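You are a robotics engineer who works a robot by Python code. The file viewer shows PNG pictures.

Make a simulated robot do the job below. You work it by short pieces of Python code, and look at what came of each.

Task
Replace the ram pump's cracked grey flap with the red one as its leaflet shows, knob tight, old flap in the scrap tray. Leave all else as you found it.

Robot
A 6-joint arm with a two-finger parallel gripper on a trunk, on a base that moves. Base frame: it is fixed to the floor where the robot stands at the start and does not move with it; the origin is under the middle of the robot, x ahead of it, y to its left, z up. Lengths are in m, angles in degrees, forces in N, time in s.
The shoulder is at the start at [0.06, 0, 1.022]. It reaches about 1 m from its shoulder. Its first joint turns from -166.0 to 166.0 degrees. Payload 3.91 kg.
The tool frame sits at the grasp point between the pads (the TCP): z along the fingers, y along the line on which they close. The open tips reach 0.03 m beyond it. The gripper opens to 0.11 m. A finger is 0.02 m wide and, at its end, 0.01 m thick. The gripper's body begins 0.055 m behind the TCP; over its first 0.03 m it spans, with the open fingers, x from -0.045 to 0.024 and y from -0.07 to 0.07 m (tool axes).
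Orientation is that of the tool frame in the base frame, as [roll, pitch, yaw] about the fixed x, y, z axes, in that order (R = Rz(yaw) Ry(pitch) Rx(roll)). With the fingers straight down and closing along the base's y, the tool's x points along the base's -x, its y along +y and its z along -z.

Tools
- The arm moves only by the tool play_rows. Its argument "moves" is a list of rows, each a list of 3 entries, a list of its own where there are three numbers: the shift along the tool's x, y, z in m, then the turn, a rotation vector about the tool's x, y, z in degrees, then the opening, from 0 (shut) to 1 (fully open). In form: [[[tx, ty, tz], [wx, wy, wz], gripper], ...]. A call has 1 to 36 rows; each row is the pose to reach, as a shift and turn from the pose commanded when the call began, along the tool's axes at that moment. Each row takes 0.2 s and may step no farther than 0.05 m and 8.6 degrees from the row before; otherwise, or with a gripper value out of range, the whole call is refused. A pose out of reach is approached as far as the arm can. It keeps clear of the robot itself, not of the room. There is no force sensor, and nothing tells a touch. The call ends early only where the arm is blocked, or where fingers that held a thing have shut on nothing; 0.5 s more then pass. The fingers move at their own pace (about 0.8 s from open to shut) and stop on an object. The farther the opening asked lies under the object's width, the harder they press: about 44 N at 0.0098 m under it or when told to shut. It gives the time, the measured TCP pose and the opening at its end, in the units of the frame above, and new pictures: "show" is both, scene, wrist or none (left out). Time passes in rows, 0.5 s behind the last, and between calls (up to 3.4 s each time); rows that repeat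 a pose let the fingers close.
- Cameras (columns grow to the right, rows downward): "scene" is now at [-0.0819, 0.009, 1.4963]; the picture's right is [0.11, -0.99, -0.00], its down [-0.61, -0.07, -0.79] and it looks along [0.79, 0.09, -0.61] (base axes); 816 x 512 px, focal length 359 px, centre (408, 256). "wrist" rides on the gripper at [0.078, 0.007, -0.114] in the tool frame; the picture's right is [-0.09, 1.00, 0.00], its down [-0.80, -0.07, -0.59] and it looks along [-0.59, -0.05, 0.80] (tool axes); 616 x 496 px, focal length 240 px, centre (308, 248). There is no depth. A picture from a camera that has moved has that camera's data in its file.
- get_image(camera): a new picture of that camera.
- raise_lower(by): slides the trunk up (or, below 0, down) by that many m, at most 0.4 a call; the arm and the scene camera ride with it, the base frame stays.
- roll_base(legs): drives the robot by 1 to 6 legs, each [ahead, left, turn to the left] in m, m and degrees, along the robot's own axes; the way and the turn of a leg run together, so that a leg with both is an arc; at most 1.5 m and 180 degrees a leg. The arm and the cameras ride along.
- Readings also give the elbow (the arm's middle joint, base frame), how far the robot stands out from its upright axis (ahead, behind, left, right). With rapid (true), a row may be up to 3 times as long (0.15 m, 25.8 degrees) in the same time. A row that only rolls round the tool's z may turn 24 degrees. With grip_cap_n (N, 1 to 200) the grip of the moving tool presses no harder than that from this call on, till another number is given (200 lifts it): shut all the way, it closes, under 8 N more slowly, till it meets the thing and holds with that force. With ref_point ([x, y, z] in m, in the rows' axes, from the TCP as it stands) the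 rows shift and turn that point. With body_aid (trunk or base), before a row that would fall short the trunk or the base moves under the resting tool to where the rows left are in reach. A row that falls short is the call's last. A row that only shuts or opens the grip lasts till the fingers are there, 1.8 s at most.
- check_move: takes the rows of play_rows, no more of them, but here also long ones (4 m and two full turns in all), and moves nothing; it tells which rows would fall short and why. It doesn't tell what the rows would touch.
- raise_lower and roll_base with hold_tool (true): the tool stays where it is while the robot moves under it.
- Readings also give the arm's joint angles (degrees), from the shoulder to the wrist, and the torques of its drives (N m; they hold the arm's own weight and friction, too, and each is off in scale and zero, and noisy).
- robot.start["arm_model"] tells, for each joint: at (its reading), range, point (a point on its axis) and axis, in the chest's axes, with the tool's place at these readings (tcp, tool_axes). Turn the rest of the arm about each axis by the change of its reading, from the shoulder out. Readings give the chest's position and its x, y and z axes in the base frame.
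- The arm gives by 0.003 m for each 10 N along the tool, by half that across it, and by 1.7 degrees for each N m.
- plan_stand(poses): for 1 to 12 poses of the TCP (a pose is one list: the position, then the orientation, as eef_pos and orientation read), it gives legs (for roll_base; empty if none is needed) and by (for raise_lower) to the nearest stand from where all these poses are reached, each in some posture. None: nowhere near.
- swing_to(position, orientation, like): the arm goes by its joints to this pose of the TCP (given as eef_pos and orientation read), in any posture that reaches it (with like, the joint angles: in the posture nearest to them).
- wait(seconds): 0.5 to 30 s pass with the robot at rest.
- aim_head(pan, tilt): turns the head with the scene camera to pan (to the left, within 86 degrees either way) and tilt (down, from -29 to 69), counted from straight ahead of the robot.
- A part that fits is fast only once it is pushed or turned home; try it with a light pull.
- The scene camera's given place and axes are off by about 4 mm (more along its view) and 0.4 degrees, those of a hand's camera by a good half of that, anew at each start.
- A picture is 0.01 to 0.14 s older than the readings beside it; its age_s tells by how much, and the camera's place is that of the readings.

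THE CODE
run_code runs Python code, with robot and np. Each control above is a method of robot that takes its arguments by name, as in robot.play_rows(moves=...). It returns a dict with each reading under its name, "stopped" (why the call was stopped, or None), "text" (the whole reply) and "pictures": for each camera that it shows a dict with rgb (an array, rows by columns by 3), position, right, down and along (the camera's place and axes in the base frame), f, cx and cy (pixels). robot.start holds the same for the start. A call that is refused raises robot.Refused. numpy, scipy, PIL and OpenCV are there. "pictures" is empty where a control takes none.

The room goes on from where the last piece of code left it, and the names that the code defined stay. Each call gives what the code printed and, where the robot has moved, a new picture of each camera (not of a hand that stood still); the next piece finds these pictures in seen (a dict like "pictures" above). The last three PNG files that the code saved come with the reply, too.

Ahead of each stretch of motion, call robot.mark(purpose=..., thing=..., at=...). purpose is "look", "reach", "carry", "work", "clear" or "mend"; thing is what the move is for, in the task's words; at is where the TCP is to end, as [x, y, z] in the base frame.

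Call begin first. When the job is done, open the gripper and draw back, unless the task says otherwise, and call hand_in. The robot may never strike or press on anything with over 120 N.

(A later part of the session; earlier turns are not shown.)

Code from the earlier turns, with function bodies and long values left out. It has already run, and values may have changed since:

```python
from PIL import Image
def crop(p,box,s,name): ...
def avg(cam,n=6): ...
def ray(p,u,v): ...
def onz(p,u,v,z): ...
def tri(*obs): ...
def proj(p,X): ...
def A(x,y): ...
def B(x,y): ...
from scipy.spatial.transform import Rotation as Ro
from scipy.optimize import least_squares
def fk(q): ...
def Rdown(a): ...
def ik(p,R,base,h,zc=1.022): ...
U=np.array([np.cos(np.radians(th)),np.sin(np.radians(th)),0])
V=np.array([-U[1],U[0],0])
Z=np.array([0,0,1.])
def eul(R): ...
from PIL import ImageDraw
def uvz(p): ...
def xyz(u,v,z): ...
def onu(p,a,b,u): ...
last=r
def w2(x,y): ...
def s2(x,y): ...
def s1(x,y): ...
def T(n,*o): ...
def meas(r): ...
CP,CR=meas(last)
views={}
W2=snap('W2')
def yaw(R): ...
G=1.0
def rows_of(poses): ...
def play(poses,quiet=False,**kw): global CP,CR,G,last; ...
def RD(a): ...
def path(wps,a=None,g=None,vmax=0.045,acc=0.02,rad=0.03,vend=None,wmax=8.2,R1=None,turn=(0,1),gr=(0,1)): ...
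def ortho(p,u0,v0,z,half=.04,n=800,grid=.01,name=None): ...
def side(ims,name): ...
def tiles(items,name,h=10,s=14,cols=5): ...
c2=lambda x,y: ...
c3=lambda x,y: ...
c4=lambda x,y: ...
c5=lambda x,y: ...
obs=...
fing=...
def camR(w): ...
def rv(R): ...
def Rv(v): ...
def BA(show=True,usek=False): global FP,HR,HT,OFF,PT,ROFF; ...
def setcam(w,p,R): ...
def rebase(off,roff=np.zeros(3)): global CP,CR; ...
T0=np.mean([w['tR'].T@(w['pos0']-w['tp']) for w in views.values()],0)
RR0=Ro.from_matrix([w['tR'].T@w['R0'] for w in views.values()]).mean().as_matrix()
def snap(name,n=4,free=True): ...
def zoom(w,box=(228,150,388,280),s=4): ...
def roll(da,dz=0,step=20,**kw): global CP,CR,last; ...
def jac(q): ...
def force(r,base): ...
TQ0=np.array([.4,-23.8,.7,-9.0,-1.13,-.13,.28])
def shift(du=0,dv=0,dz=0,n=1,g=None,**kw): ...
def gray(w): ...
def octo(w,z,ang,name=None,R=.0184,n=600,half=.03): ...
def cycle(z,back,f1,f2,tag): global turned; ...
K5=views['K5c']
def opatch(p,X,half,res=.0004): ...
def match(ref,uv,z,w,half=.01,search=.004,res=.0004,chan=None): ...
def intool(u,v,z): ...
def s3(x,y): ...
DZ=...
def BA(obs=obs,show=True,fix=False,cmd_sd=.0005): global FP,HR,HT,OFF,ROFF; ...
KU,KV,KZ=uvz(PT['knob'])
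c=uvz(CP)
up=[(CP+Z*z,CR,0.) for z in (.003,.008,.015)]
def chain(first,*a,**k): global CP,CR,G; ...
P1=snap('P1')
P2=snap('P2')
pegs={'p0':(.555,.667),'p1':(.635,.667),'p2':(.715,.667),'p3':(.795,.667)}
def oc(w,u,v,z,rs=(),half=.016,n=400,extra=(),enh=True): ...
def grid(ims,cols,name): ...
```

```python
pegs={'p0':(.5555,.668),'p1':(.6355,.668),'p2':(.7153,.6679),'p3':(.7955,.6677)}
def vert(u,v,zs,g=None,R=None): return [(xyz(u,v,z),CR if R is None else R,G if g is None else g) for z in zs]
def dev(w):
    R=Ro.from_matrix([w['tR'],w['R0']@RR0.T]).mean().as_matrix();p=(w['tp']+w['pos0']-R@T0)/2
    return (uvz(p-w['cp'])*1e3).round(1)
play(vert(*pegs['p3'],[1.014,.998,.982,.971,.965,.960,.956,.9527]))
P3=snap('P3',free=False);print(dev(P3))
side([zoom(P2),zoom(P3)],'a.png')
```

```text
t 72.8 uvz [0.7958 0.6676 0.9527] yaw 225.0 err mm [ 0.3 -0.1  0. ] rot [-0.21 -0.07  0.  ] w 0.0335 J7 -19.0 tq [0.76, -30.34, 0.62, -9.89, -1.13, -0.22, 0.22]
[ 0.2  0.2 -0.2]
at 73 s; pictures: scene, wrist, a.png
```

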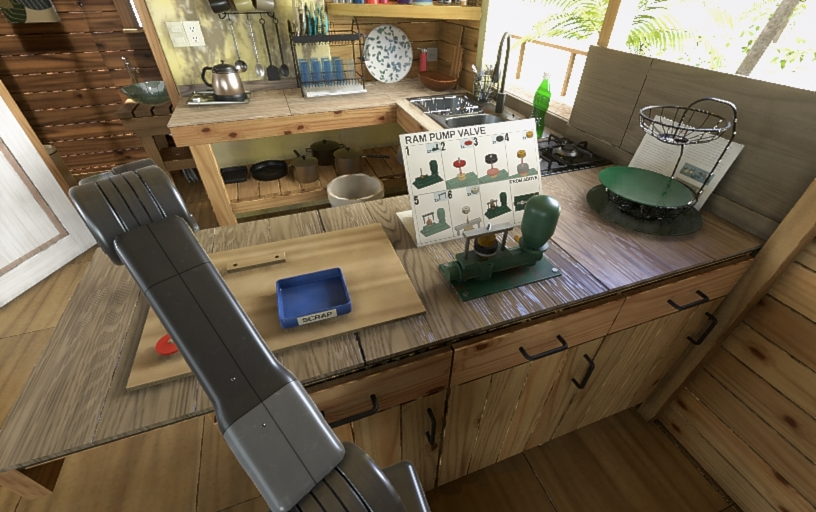

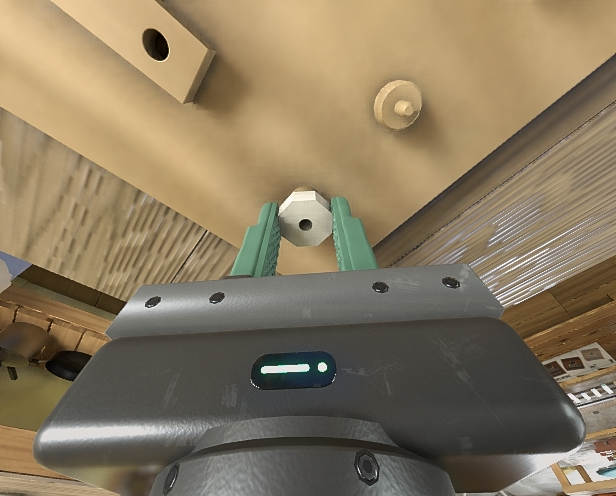

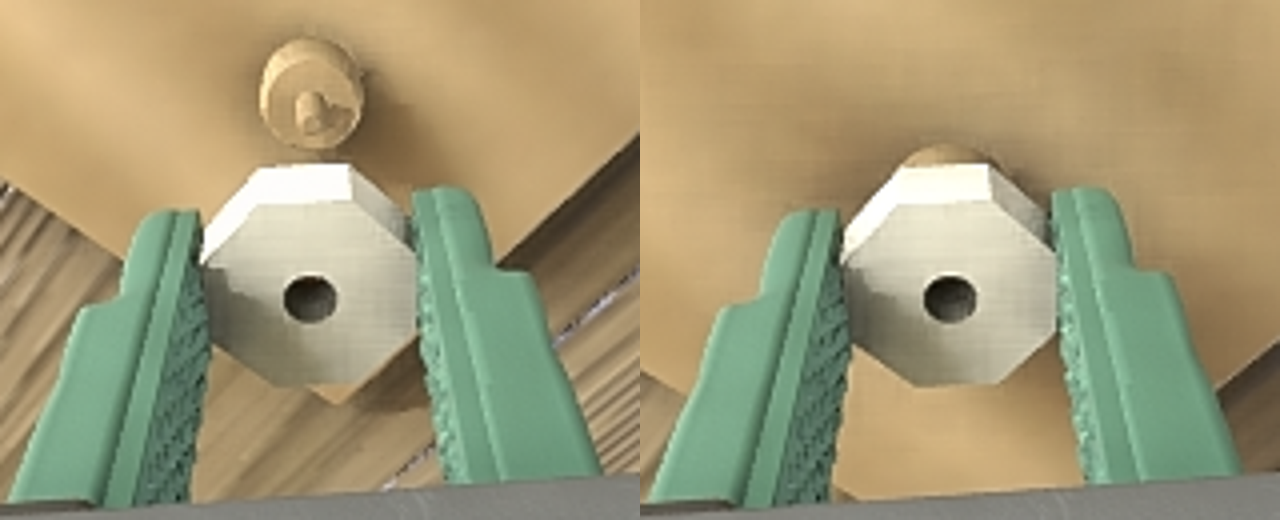

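```python
p=xyz(*pegs['p3'],.9517)
play([(p,CR,0.),(p,CR,.45)])
P4=snap('P4')
robot.mark(purpose="reach",thing="yoke",at=xyz(KU,KV,1.054).tolist())
up=vert(*pegs['p3'],[.957,.968])
play(chain(up,[(*pegs['p3'],1.01),(.755,.525,1.035)],a=270,turn=(.08,1)))
P5=snap('P5')
play(path([(.59,.14,1.125),(KU,KV,1.125),(KU,KV,1.095)],g=.4,rad=.04))
Y1=snap('Y1')
side([zoom(P3),zoom(P4)],'a.png')
Image.fromarray(P5['rgb']).crop((0,0,616,320)).resize((1232,640),Image.BICUBIC).save('b.png')
zoom(Y1,(200,60,420,280),5).save('c.png')
```

```text
t 73.7 uvz [0.7963 0.6692 0.9518] yaw 225.0 err mm [0.8 1.5 0.1] rot [-0.21 -0.07  0.  ] w 0.0496 J7 -19.0 tq [0.57, -30.99, 0.72, -8.63, -1.2, -0.12, 0.28]
t 76.1 uvz [0.7552 0.5236 1.0359] yaw 270.0 err mm [ 0.2 -1.4  0.9] rot [ 0.3 -0.1 -0. ] w 0.0496 J7 -74.4 tq [0.28, -25.75, 0.69, -9.1, -1.14, -0.03, 0.37]
t 80.6 uvz [ 0.5556 -0.0175  1.095 ] yaw 270.1 err mm [ 0.4 -0.   0. ] rot [-0.1  0.1  0.1] w 0.0434 J7 -128.8 tq [0.93, -24.31, 0.66, -9.31, -1.18, -0.08, 0.34]
at 81 s; pictures: scene, wrist, a.png, b.png, c.png
```

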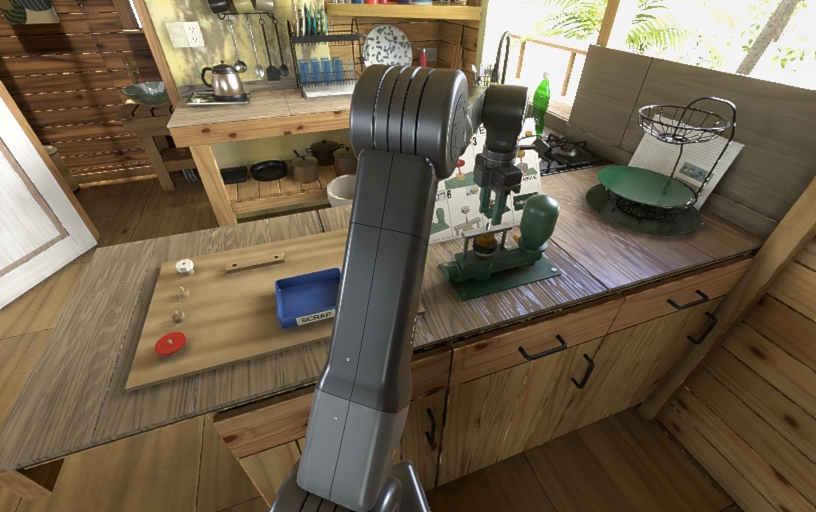

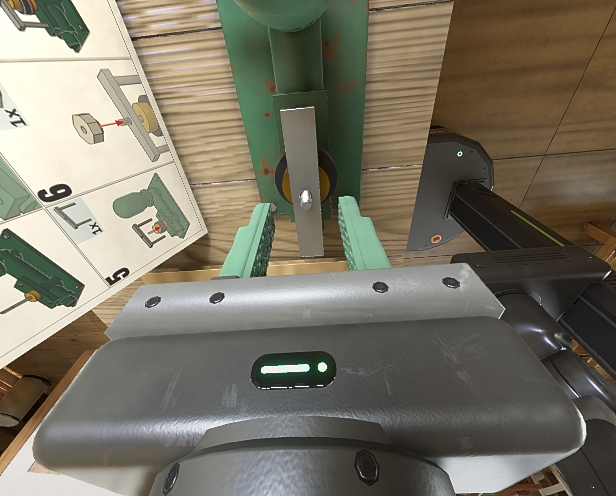

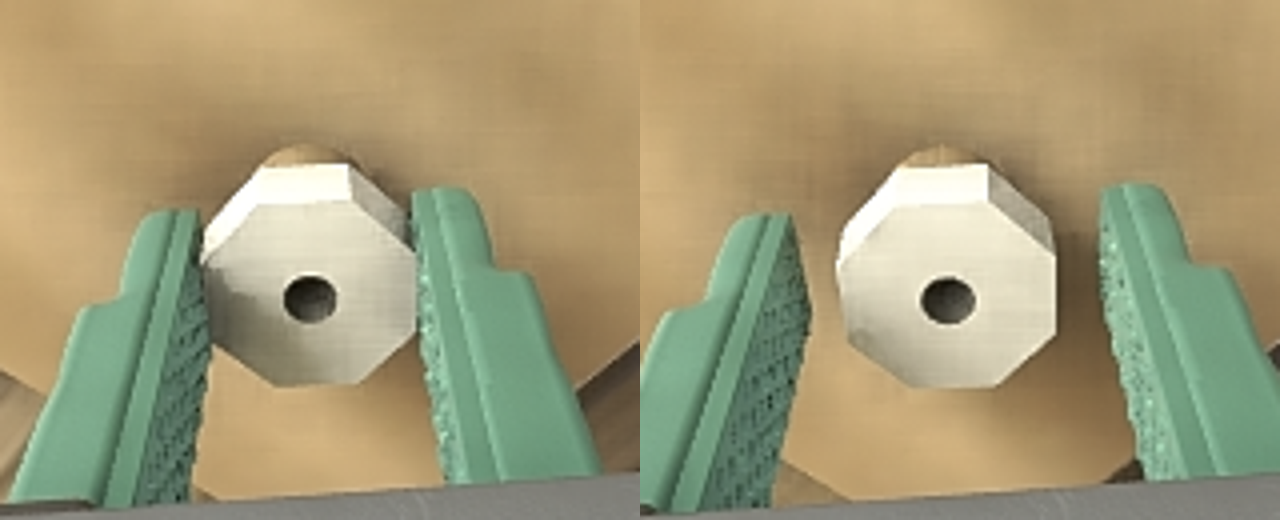

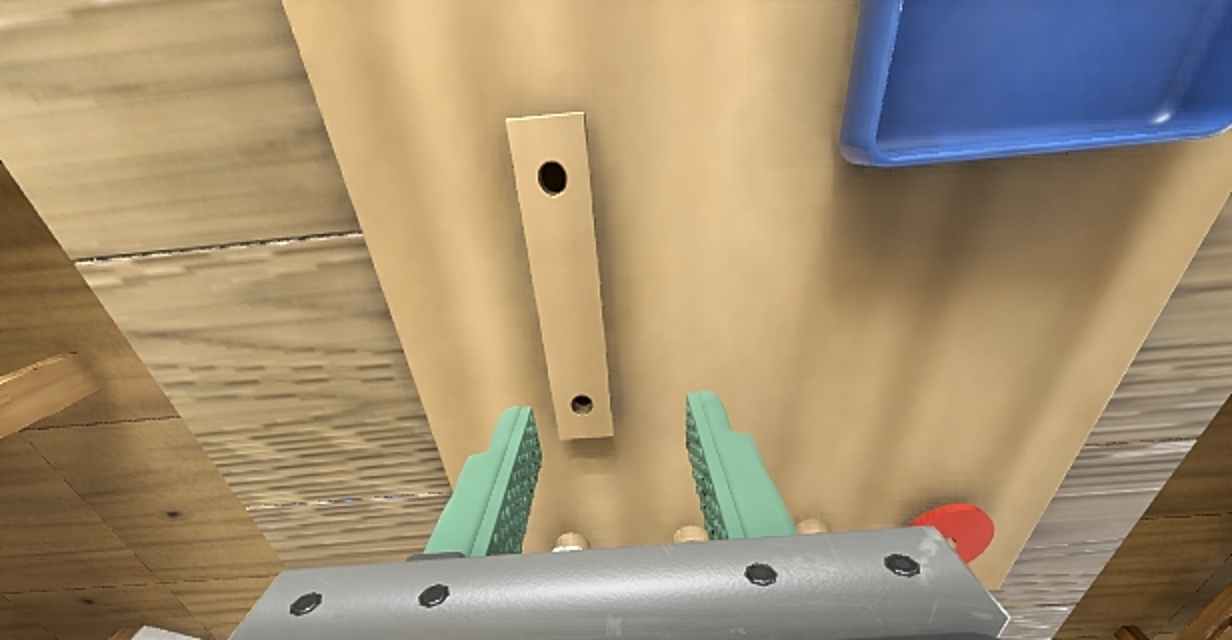

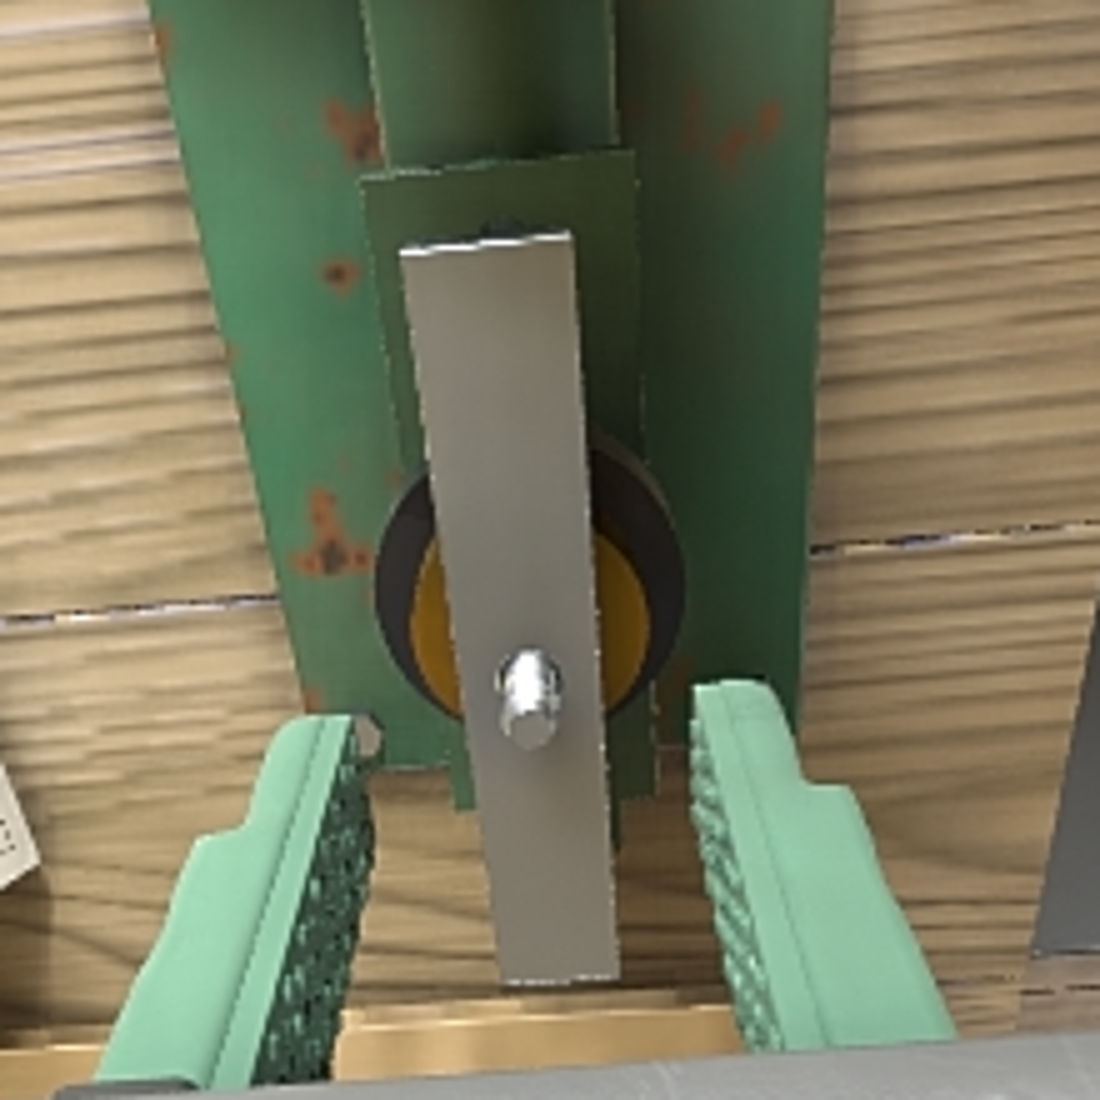

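```python
y1=lambda x,y:(Y1,200+x/5,60+y/5)
cs=[uvz(onz(*y1(*c),1.0357)) for c in [(400,253),(571,236),(620,981),(503,986)]];print(cs,np.mean(cs,0))
d=(cs[2]+cs[3]-cs[0]-cs[1]);print('yoke yaw',np.degrees(np.arctan2(d[1],d[0])))
def zat(w,a,b,u,v):
    o,d=ray(w,a,b);t=((xyz(u,v,0)-o)[:2]@d[:2])/(d[:2]@d[:2]);return uvz(o+t*d)
print('stem top',zat(*y1(531,729),KU,KV))
print('bar bottom',zat(W2,*c2(660,557),.5442,.0424),zat(W2,*c2(730,672),.5657,.0424))
def circ(w,box,s,cs,u=None,v=None,gam=.6):
    u=KU if u is None else u;v=KV if v is None else v
    im=zoom(w,box,s);im=Image.fromarray((255*(np.array(im)/255.)**gam).astype(np.uint8));d=ImageDraw.Draw(im)
    for z,r,col in cs:
        for t in np.radians(np.arange(0,360,8)):
            x,y=(proj(w,xyz(u+r*np.cos(t),v+r*np.sin(t),z))-box[:2])*s;d.ellipse([x-1.2,y-1.2,x+1.2,y+1.2],fill=col)
    return im
def fitc(obsl):
    def f(x): return [np.linalg.norm((onz(w,a,b,x[0])-xyz(KU,KV,0))[:2])-x[1] for w,a,b in obsl]
    s=least_squares(f,[1.0,.02]);return s.x,np.abs(s.fun).max().round(4)
print('brass top',fitc([w2(268,555),w2(330,505),w2(420,525),w2(470,565),y1(410,630),y1(651,630)]))
print('brass bot',fitc([w2(420,475),w2(500,497),w2(568,552)]))
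print('black top',fitc([w2(300,485),w2(390,425),w2(500,455),w2(600,535),y1(375,600),y1(686,595)]))
print('black bot',fitc([w2(460,393),w2(560,422),w2(640,480),w2(688,540)]))
print('flap bot',fitc([w2(500,386),w2(590,420),w2(660,472),w2(703,530)]))
circ(W2,(30,160,150,230),10,[(1.0175,.021,'red'),(1.0,.03,'cyan'),(.984,.03,'yellow'),(.979,.03,'magenta')]).save('a.png')
tiles([(P5,276.3,89.3,'R'),(P5,291,202.5,'L'),(P1,212.5,148.7,'R'),(P2,205.8,56.5,'L'),(P3,155.6,44.8,'L')],'b.png',h=20,s=7)
```

```text
[array([ 0.5669, -0.0765,  1.0357]), array([ 0.5451, -0.0764,  1.0357]), array([0.5447, 0.044 , 1.0357]), array([0.5665, 0.0432, 1.0357])] [ 0.5558 -0.0164  1.0357]
yoke yaw 90.19694149812169
stem top [ 0.5556 -0.0175  1.0533]
bar bottom [0.5444 0.0425 1.0264] [0.5658 0.0425 1.0269]
brass top (array([1.0164, 0.0204]), np.float64(0.001))
brass bot (array([0.9996, 0.0191]), np.float64(0.0001))
black top (array([0.9999, 0.028 ]), np.float64(0.0006))
black bot (array([0.9851, 0.0288]), np.float64(0.0003))
flap bot (array([0.9804, 0.0287]), np.float64(0.0002))
at 81 s; pictures: a.png, b.png
```

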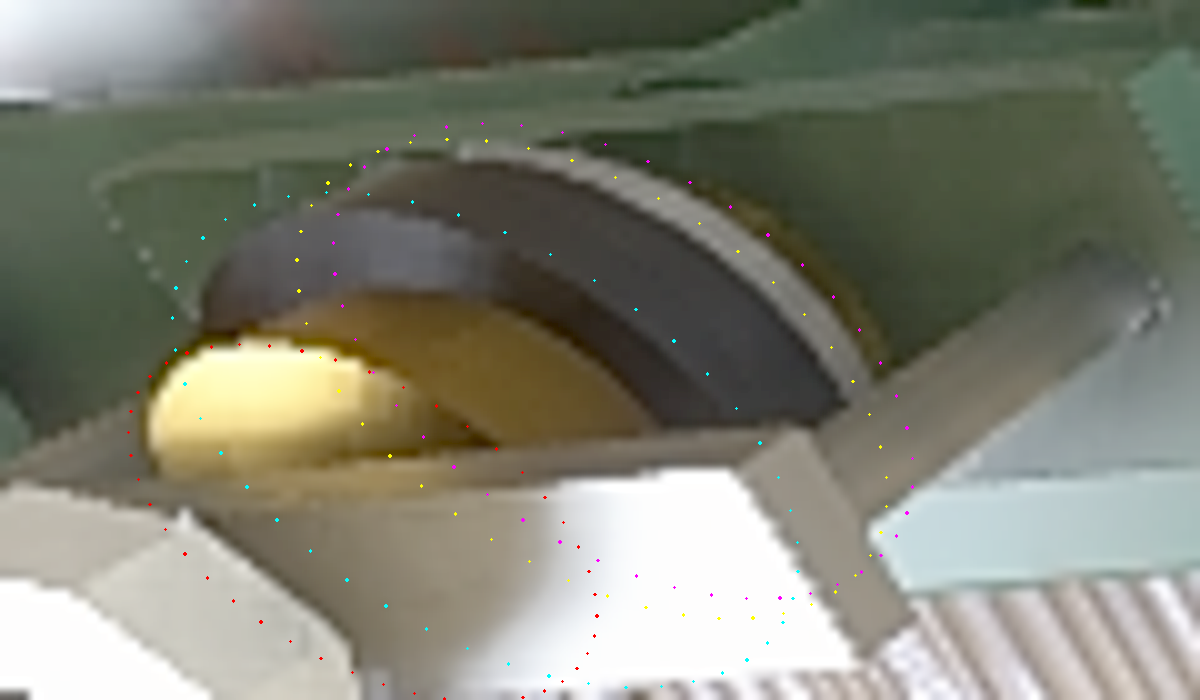

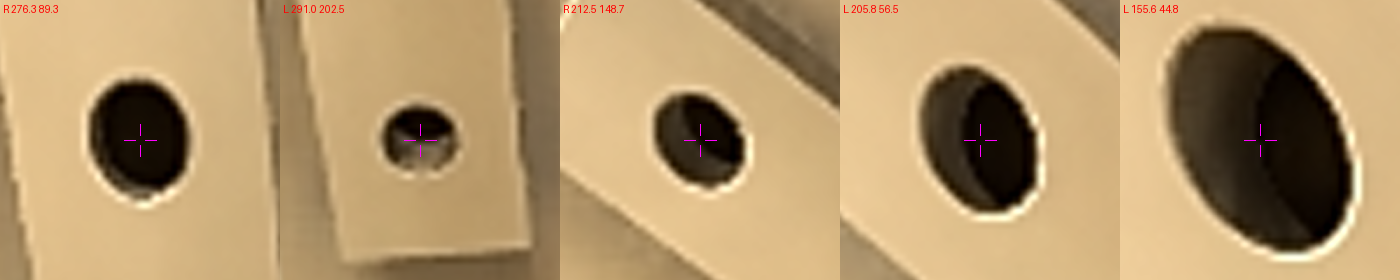

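```python
obsP={'restR':{'P5':(276.1,89.2),'P1':(212.5,148.7),'K5c':(57,314.8)},
'restL':{'P5':(291,202.4),'P2':(205.6,56.4),'P3':(155.5,44.7),'W2':(466+207/7,160+760/7),'K5c':(54.2,341.4)},
'ped2':{'P1':(408.8,233.7),'P2':(373.2,99.1)}}
m=match(P2,obsP['ped2']['P2'],.9187,P3,half=.012);print(m)
obsP['ped2']['P3']=m[0]
BA(obsP,fix=True)
for w,a,b in [(P5,'restR','restL')]:
    A_,B_=[uvz(onz(w,*obsP[n]['P5'],.919)) for n in (a,b)];print(A_,B_,np.degrees(np.arctan2(*(B_-A_)[[1,0]])))
for n in ('rust','rust2'):
    m=match(views['W4'],obs[n]['W4'],.9031,Y1);print(n,uvz(onz(Y1,*m[0],PT[n][2])-PT[n]))
YZ=1.052
play(path([(KU,KV,YZ)],a=270,vmax=.016,acc=.008))
Y2=snap('Y2')
play([(CP,CR,0.)]);print(force(last,TQ0))
Y3=snap('Y3',free=False);print(dev(Y3))
side([zoom(w,(228,100,388,280)) for w in (Y2,Y3)],'a.png')
```

```text
((np.float64(402.023830292043), np.float64(107.34590341478261)), 0.9014803171157837)
cost 29.053420645447765 dt mm [0. 0. 0.] dr [0. 0. 0.] off [ 0.1971 -0.0111 -0.3039] [ 0.0337 -0.1124  0.0216]
rms 0.13073244163244072 {}
restR [0.773  0.4571 0.9189] [0.4 0.4 0.8]
restL [0.7741 0.5571 0.9186] [0.3 0.3 0.6]
ped2 [0.715  0.6677 0.9191] [0.4 0.5 1.2]
{'K5c': [-0.5, 0.3, -0.0], 'P1': [0.9, 0.3, -0.4], 'P2': [-0.3, -0.4, -0.4], 'P3': [0.5, 0.2, -0.1], 'P5': [-0.1, -0.3, -0.0], 'W2': [0.4, 0.3, -0.4]}
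[0.773  0.4572 0.919 ] [0.774  0.5568 0.919 ] 89.42907123183281
rust [0.0007 0.0004 0.    ]
rust2 [0.0005 0.0006 0.    ]
t 82.0 uvz [ 0.5554 -0.0191  1.0526] yaw 270.1 err mm [ 0.2 -1.6  0.6] rot [-0.   0.1  0.1] w 0.0434 J7 -128.8 tq [0.03, -23.26, 0.52, -8.95, -1.13, 0.09, 0.35]
t 82.9 uvz [ 0.554  -0.0173  1.0533] yaw 270.1 err mm [-1.2  0.2  1.3] rot [ 0.1 -0.1  0.1] w 0.0218 J7 -128.8 tq [0.27, -23.52, 0.53, -9.11, -0.94, 0.14, 0.15]
[ 0.3 -1.2 -0.2]
[-1.5  0.2  1. ]
at 83 s; pictures: scene, wrist, a.png
```

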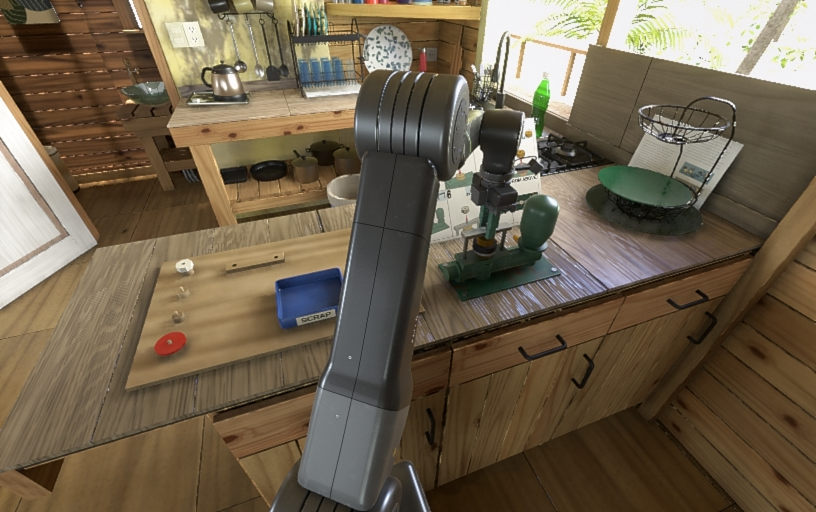

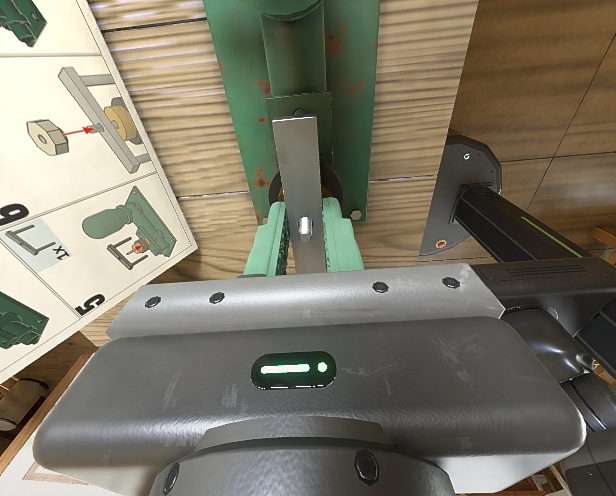

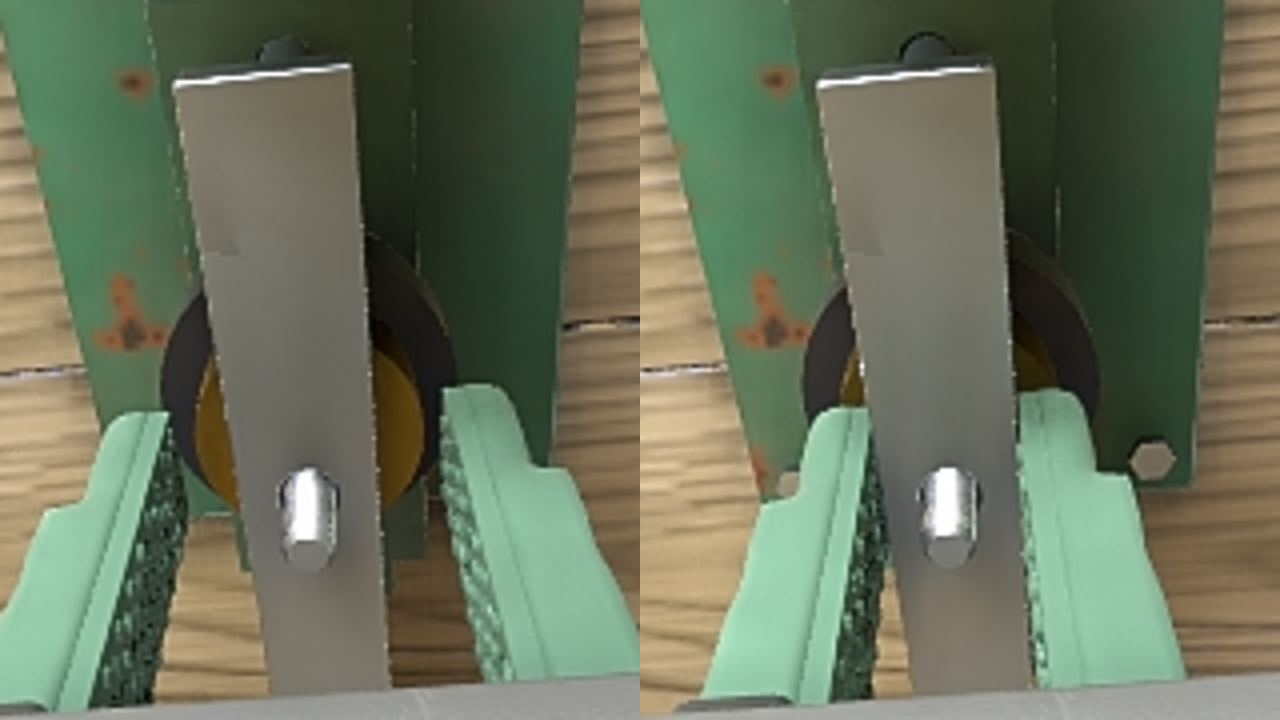

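```python
RU,RV=.7735,.5071
robot.mark(purpose="carry",thing="yoke",at=xyz(RU,RV,1.01).tolist())
play(vert(KU,KV,YZ+np.array([.003,.009,.017,.027,.04,.06,.085,.106,.118])))
Y4=snap('Y4');S4=avg('scene',8)
side([zoom(w,(228,100,388,280)) for w in (Y3,Y4)],'a.png')
crop(S4,(440,130,570,290),7,'b.png')
```

```text
t 85.2 uvz [ 0.5551 -0.0167  1.1701] yaw 270.1 err mm [-0.1  0.8  0.1] rot [ 0.1 -0.1  0.1] w 0.0218 J7 -128.8 tq [0.51, -25.28, 1.11, -10.37, -1.39, -0.1, 0.29]
at 85 s; pictures: scene, wrist, a.png, b.png
```

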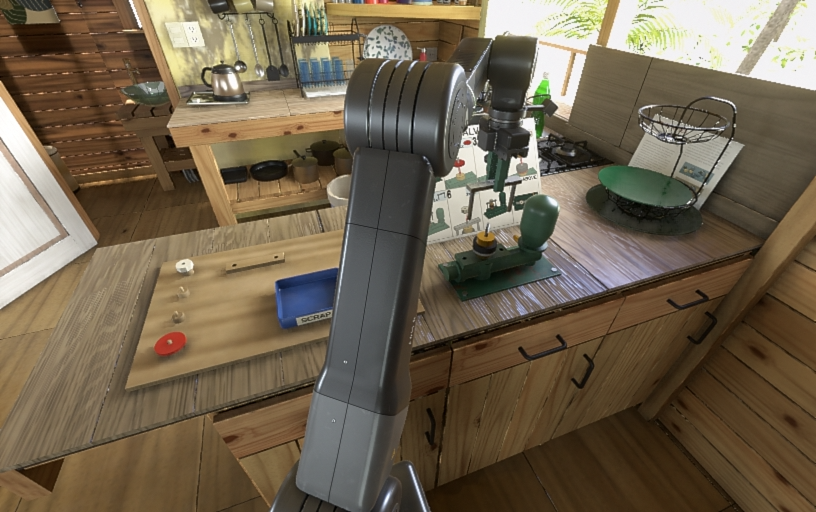

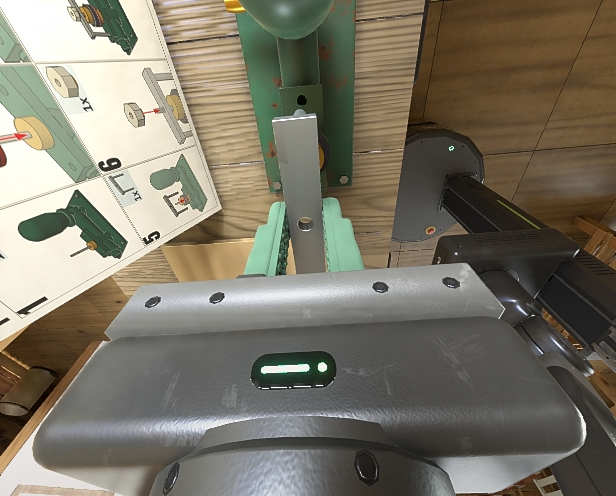

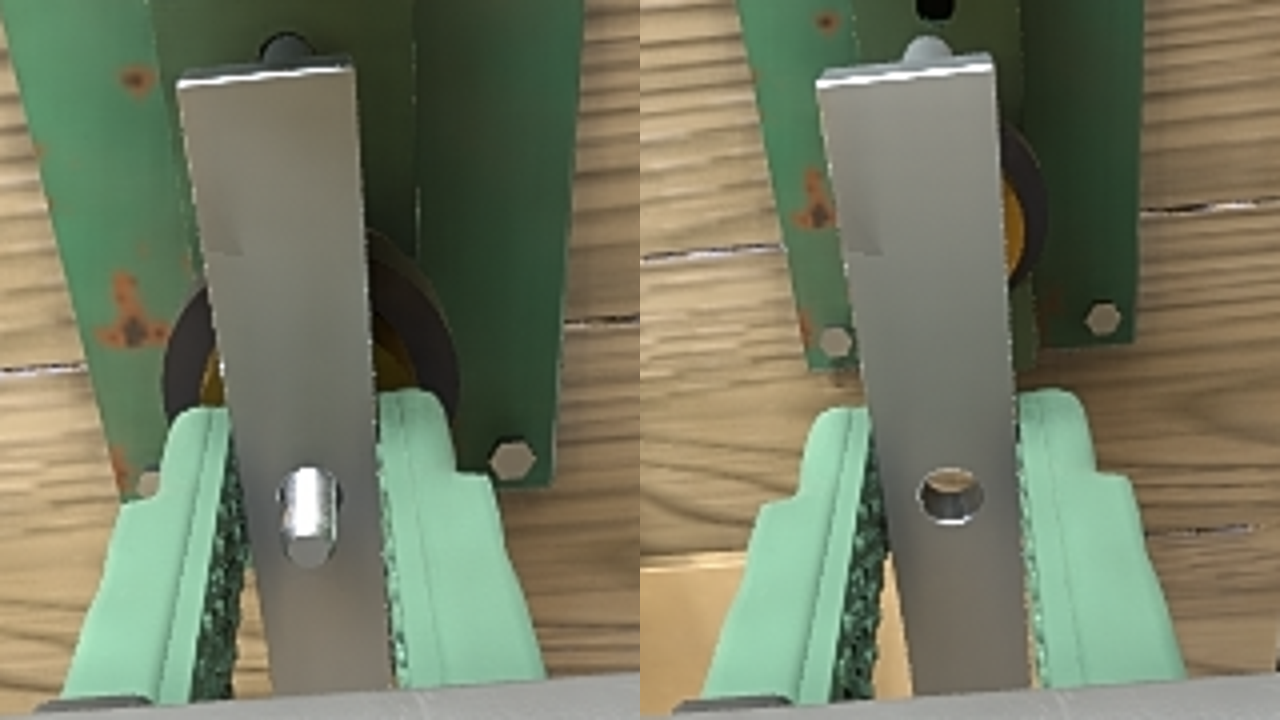

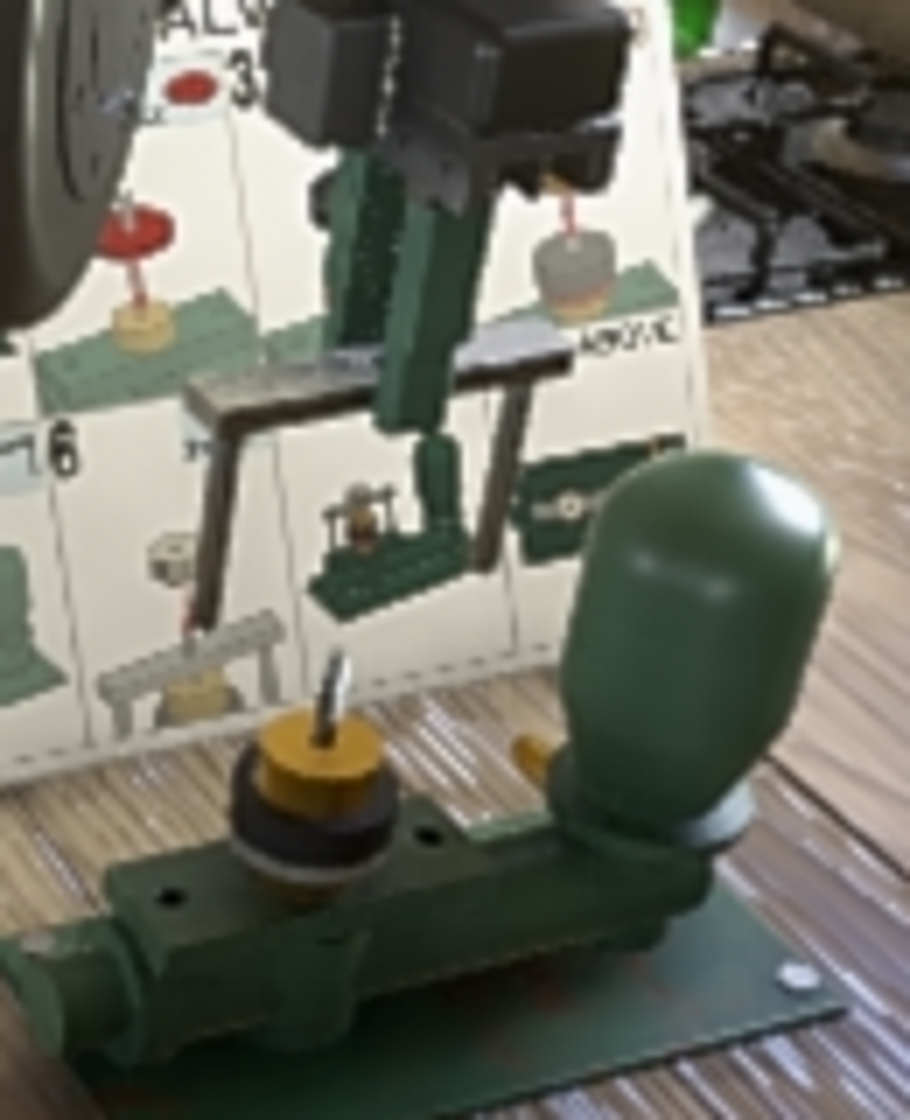

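```python
def sc(S):
    S=dict(S);S['cy']=256-2.6;S['cx']=408.3;return S
S4c=sc(S4);s4=lambda x,y:(S4c,440+x/7,130+y/7)
print('legL tip',zat(*s4(202,626),KU,KV+.05),'legR tip',zat(*s4(483,566),KU,KV-.05))
print('sockL',zat(*s4(172,896),KU,KV+.05),'sockR',zat(*s4(428,836),KU,KV-.05),'stem',zat(*s4(340,658),KU,KV),'bar',zat(*s4(218,415),KU-.011,KV+.06))
print('hole',intool(228+311/4,100+495/4,.0163),'corners',intool(228+177/4,100+85/4,.0163),intool(228+355/4,100+66/4,.0163))
play(path([(.59,.14,1.17),(RU,RV,1.09),(RU,RV,1.04)],a=269.4,rad=.05))
Y5=snap('Y5')
def marks(w,box,s,pts):
    im=zoom(w,box,s);d=ImageDraw.Draw(im)
    for X,r,col in pts:
        for t in np.radians(np.arange(0,360,20)):
            x,y=(proj(w,X+r*(U*np.cos(t)+V*np.sin(t)))-box[:2])*s;d.ellipse([x-1,y-1,x+1,y+1],fill=col)
    return im
side([marks(Y4,(270,80,330,140),10,[(xyz(KU,KV-.05,.9638),.005,'red')]),marks(Y5,(270,80,330,140),10,[(PT['restR'],.0055,'red'),(Y5['p']+Y5['R']@np.array([.05,0,.1]),.004,'blue')])],'a.png');print(dev(Y5))
```

```text
legL tip [0.5555 0.0329 1.0715] legR tip [ 0.555  -0.0678  1.0727]
sockL [0.555  0.0321 0.9637] sockR [ 0.5552 -0.0675  0.9631] stem [ 0.5543 -0.0188  1.0487] bar [0.5444 0.0428 1.1521]
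hole [0.0002 0.     0.0163] corners [ 0.0594 -0.0108  0.0163] [0.0595 0.011  0.0163]
t 89.5 uvz [0.7733 0.5065 1.0408] yaw 269.5 err mm [-0.2 -0.6  0.8] rot [-0.3  0.   0.1] w 0.0218 J7 -75.5 tq [1.27, -27.82, 0.1, -10.26, -1.35, 0.07, 0.22]
[-0.4 -0.1  1.2]
at 89 s; pictures: scene, wrist, a.png
```

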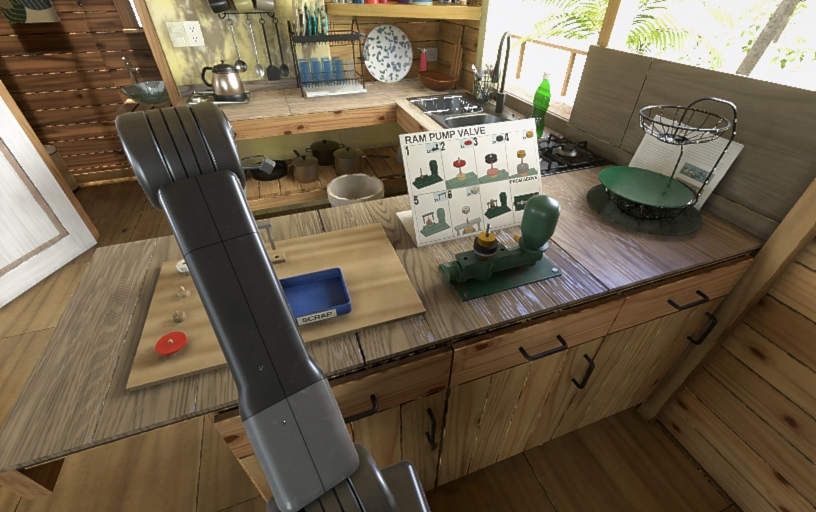

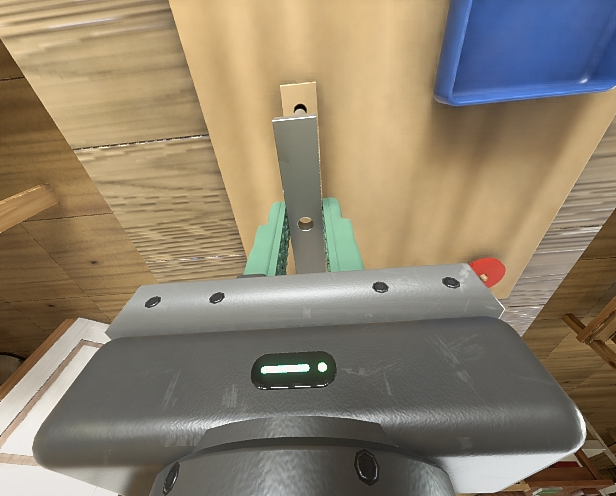

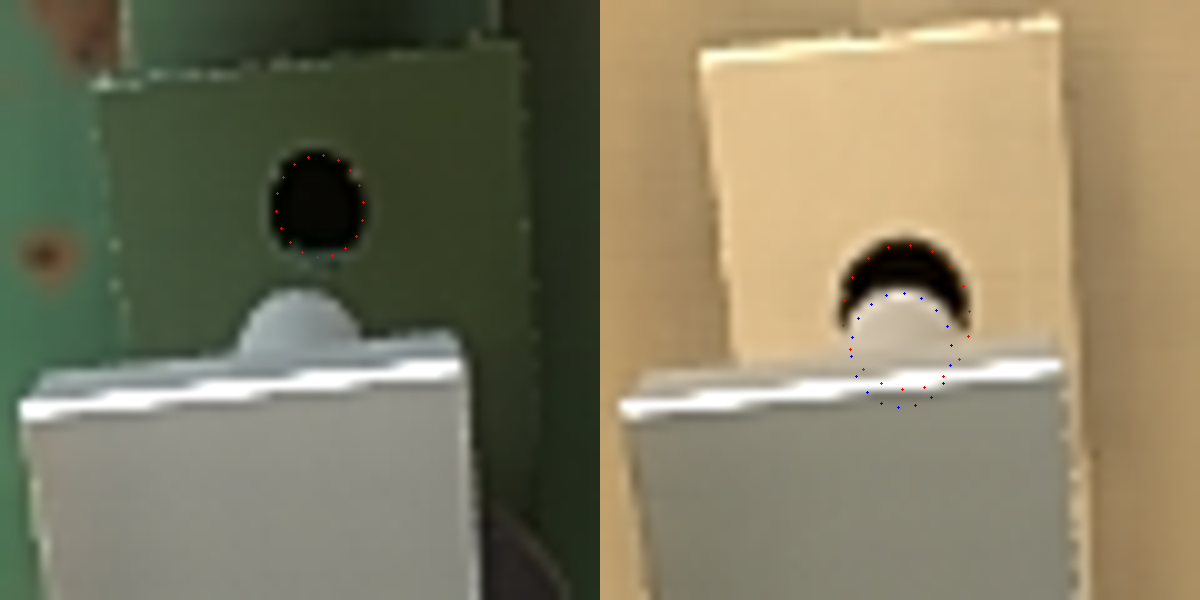

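```python
RV=.5068;tqb=np.array(last['joint torques'])
play(vert(RU,RV,[1.034,1.026,1.021,1.017,1.013,1.0095,1.0065]))
Y6=snap('Y6',free=False);print(dev(Y6),force(last,tqb))
side([zoom(w,(228,70,388,280)) for w in (Y5,Y6)],'a.png')
```

```text
t 91.1 uvz [0.7743 0.5066 1.006 ] yaw 269.5 err mm [ 0.8 -0.2 -0.5] rot [-0.2  0.1  0.1] w 0.0218 J7 -75.6 tq [0.6, -28.68, 0.79, -9.6, -1.4, -0.13, 0.29]
[0.2 0.4 0.1] [-0.4 -0.3 -0.1]
at 91 s; pictures: scene, wrist, a.png
```

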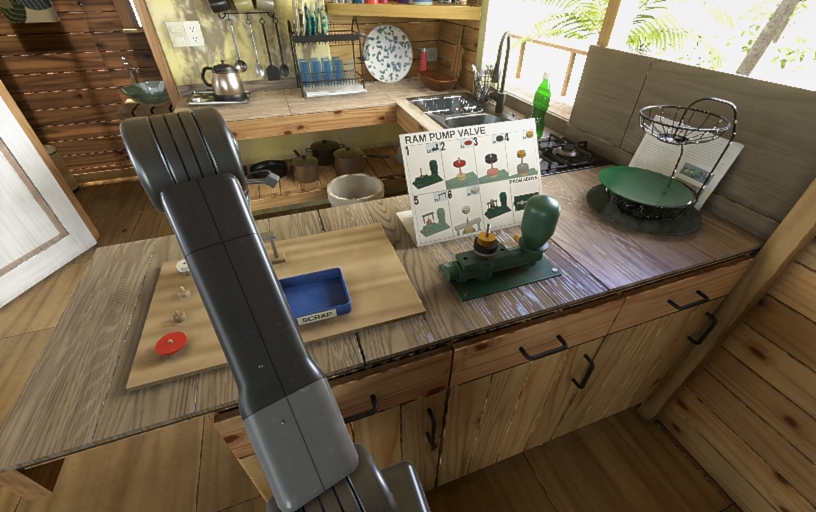

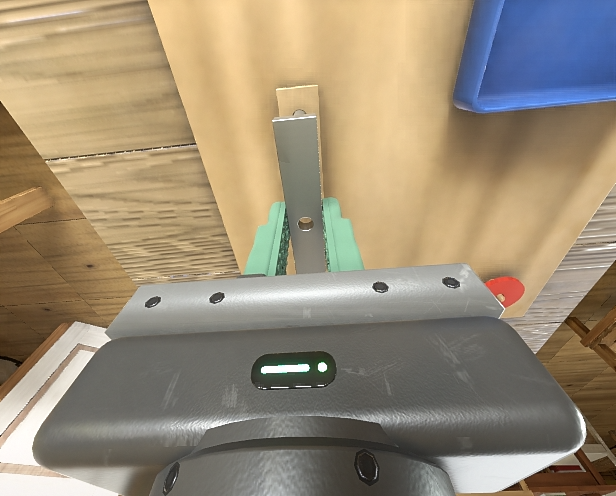

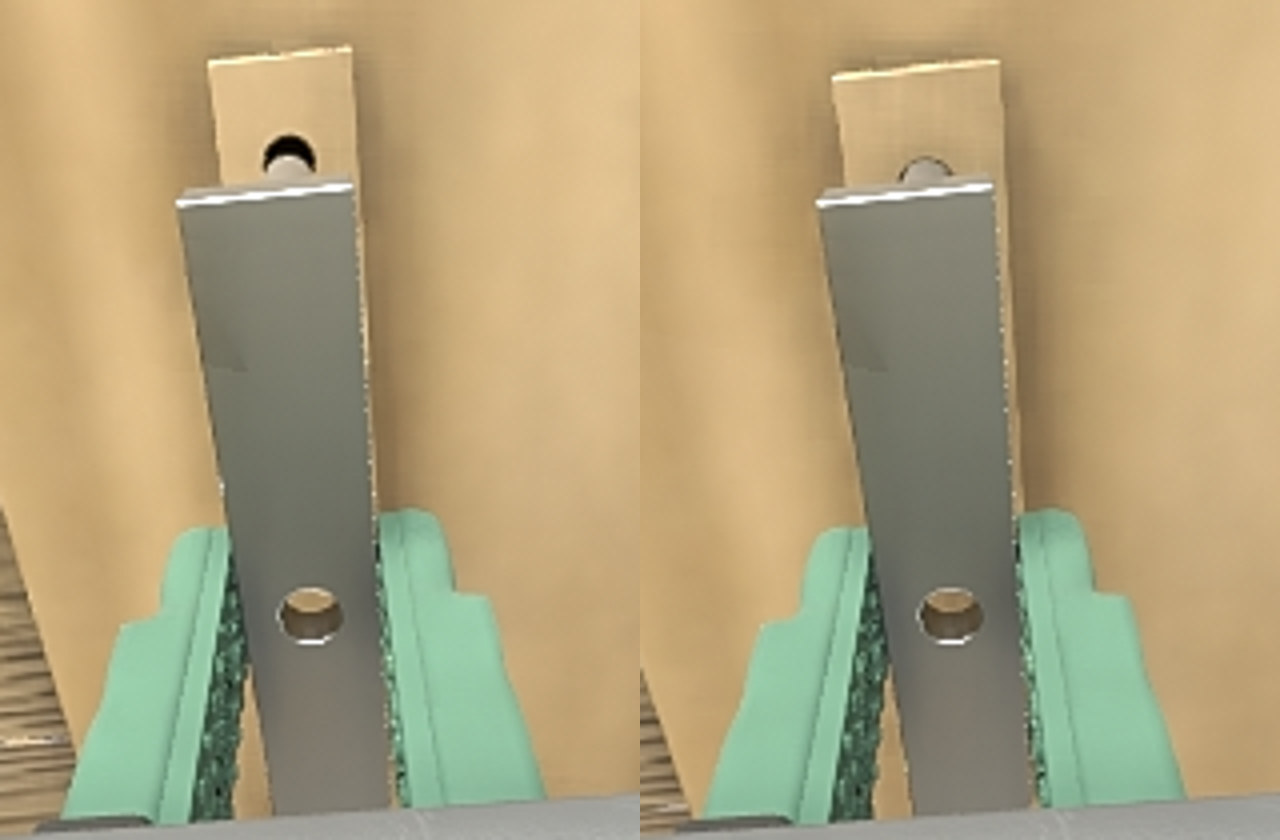

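```python
play(vert(RU,RV,[1.0045,1.003]))
Y7=snap('Y7',free=False);F=force(last,tqb);print(dev(Y7),F)
play([(CP,CR,.4)])
Y8=snap('Y8')
side([zoom(w,(228,70,388,280)) for w in (Y7,Y8)],'a.png')
robot.mark(purpose="reach",thing="brass weight",at=xyz(KU,KV,1.033).tolist())
play(chain(vert(RU,RV,[1.009,1.022]),[(RU,RV,1.06),(.59,.14,1.12),(KU,KV,1.125),(KU,KV,1.085)],a=225,g=.52,turn=(.05,.9),rad=.04))
B1=snap('B1')
side([circ(B1,(248,130,368,250),6,[(1.016,.019,'red'),(1.0,.028,'cyan'),(1.0515,.003,'blue')]),circ(B1,(248,130,368,250),6,[])],'b.png')
```

```text
t 91.7 uvz [0.7737 0.5063 1.0047] yaw 269.5 err mm [ 0.2 -0.5  1.7] rot [-0.2  0.   0.1] w 0.0218 J7 -75.6 tq [0.56, -26.61, 0.48, -9.36, -1.09, -0.19, 0.23]
[ 0.4 -0.1  1.8] [-0.8 -0.9  2.5]
t 92.5 uvz [0.7738 0.5059 1.0042] yaw 269.6 err mm [ 0.3 -0.9  1.2] rot [-0.1  0.   0.2] w 0.0436 J7 -75.6 tq [0.32, -26.71, 1.08, -8.86, -1.31, 0.01, 0.3]
t 97.2 uvz [ 0.5549 -0.0168  1.085 ] yaw 224.8 err mm [-0.4  0.7  0. ] rot [ 0.07 -0.07 -0.2 ] w 0.0579 J7 -83.6 tq [0.73, -23.46, 0.84, -10.09, -1.2, -0.03, 0.32]
at 97 s; pictures: scene, wrist, a.png, b.png
```

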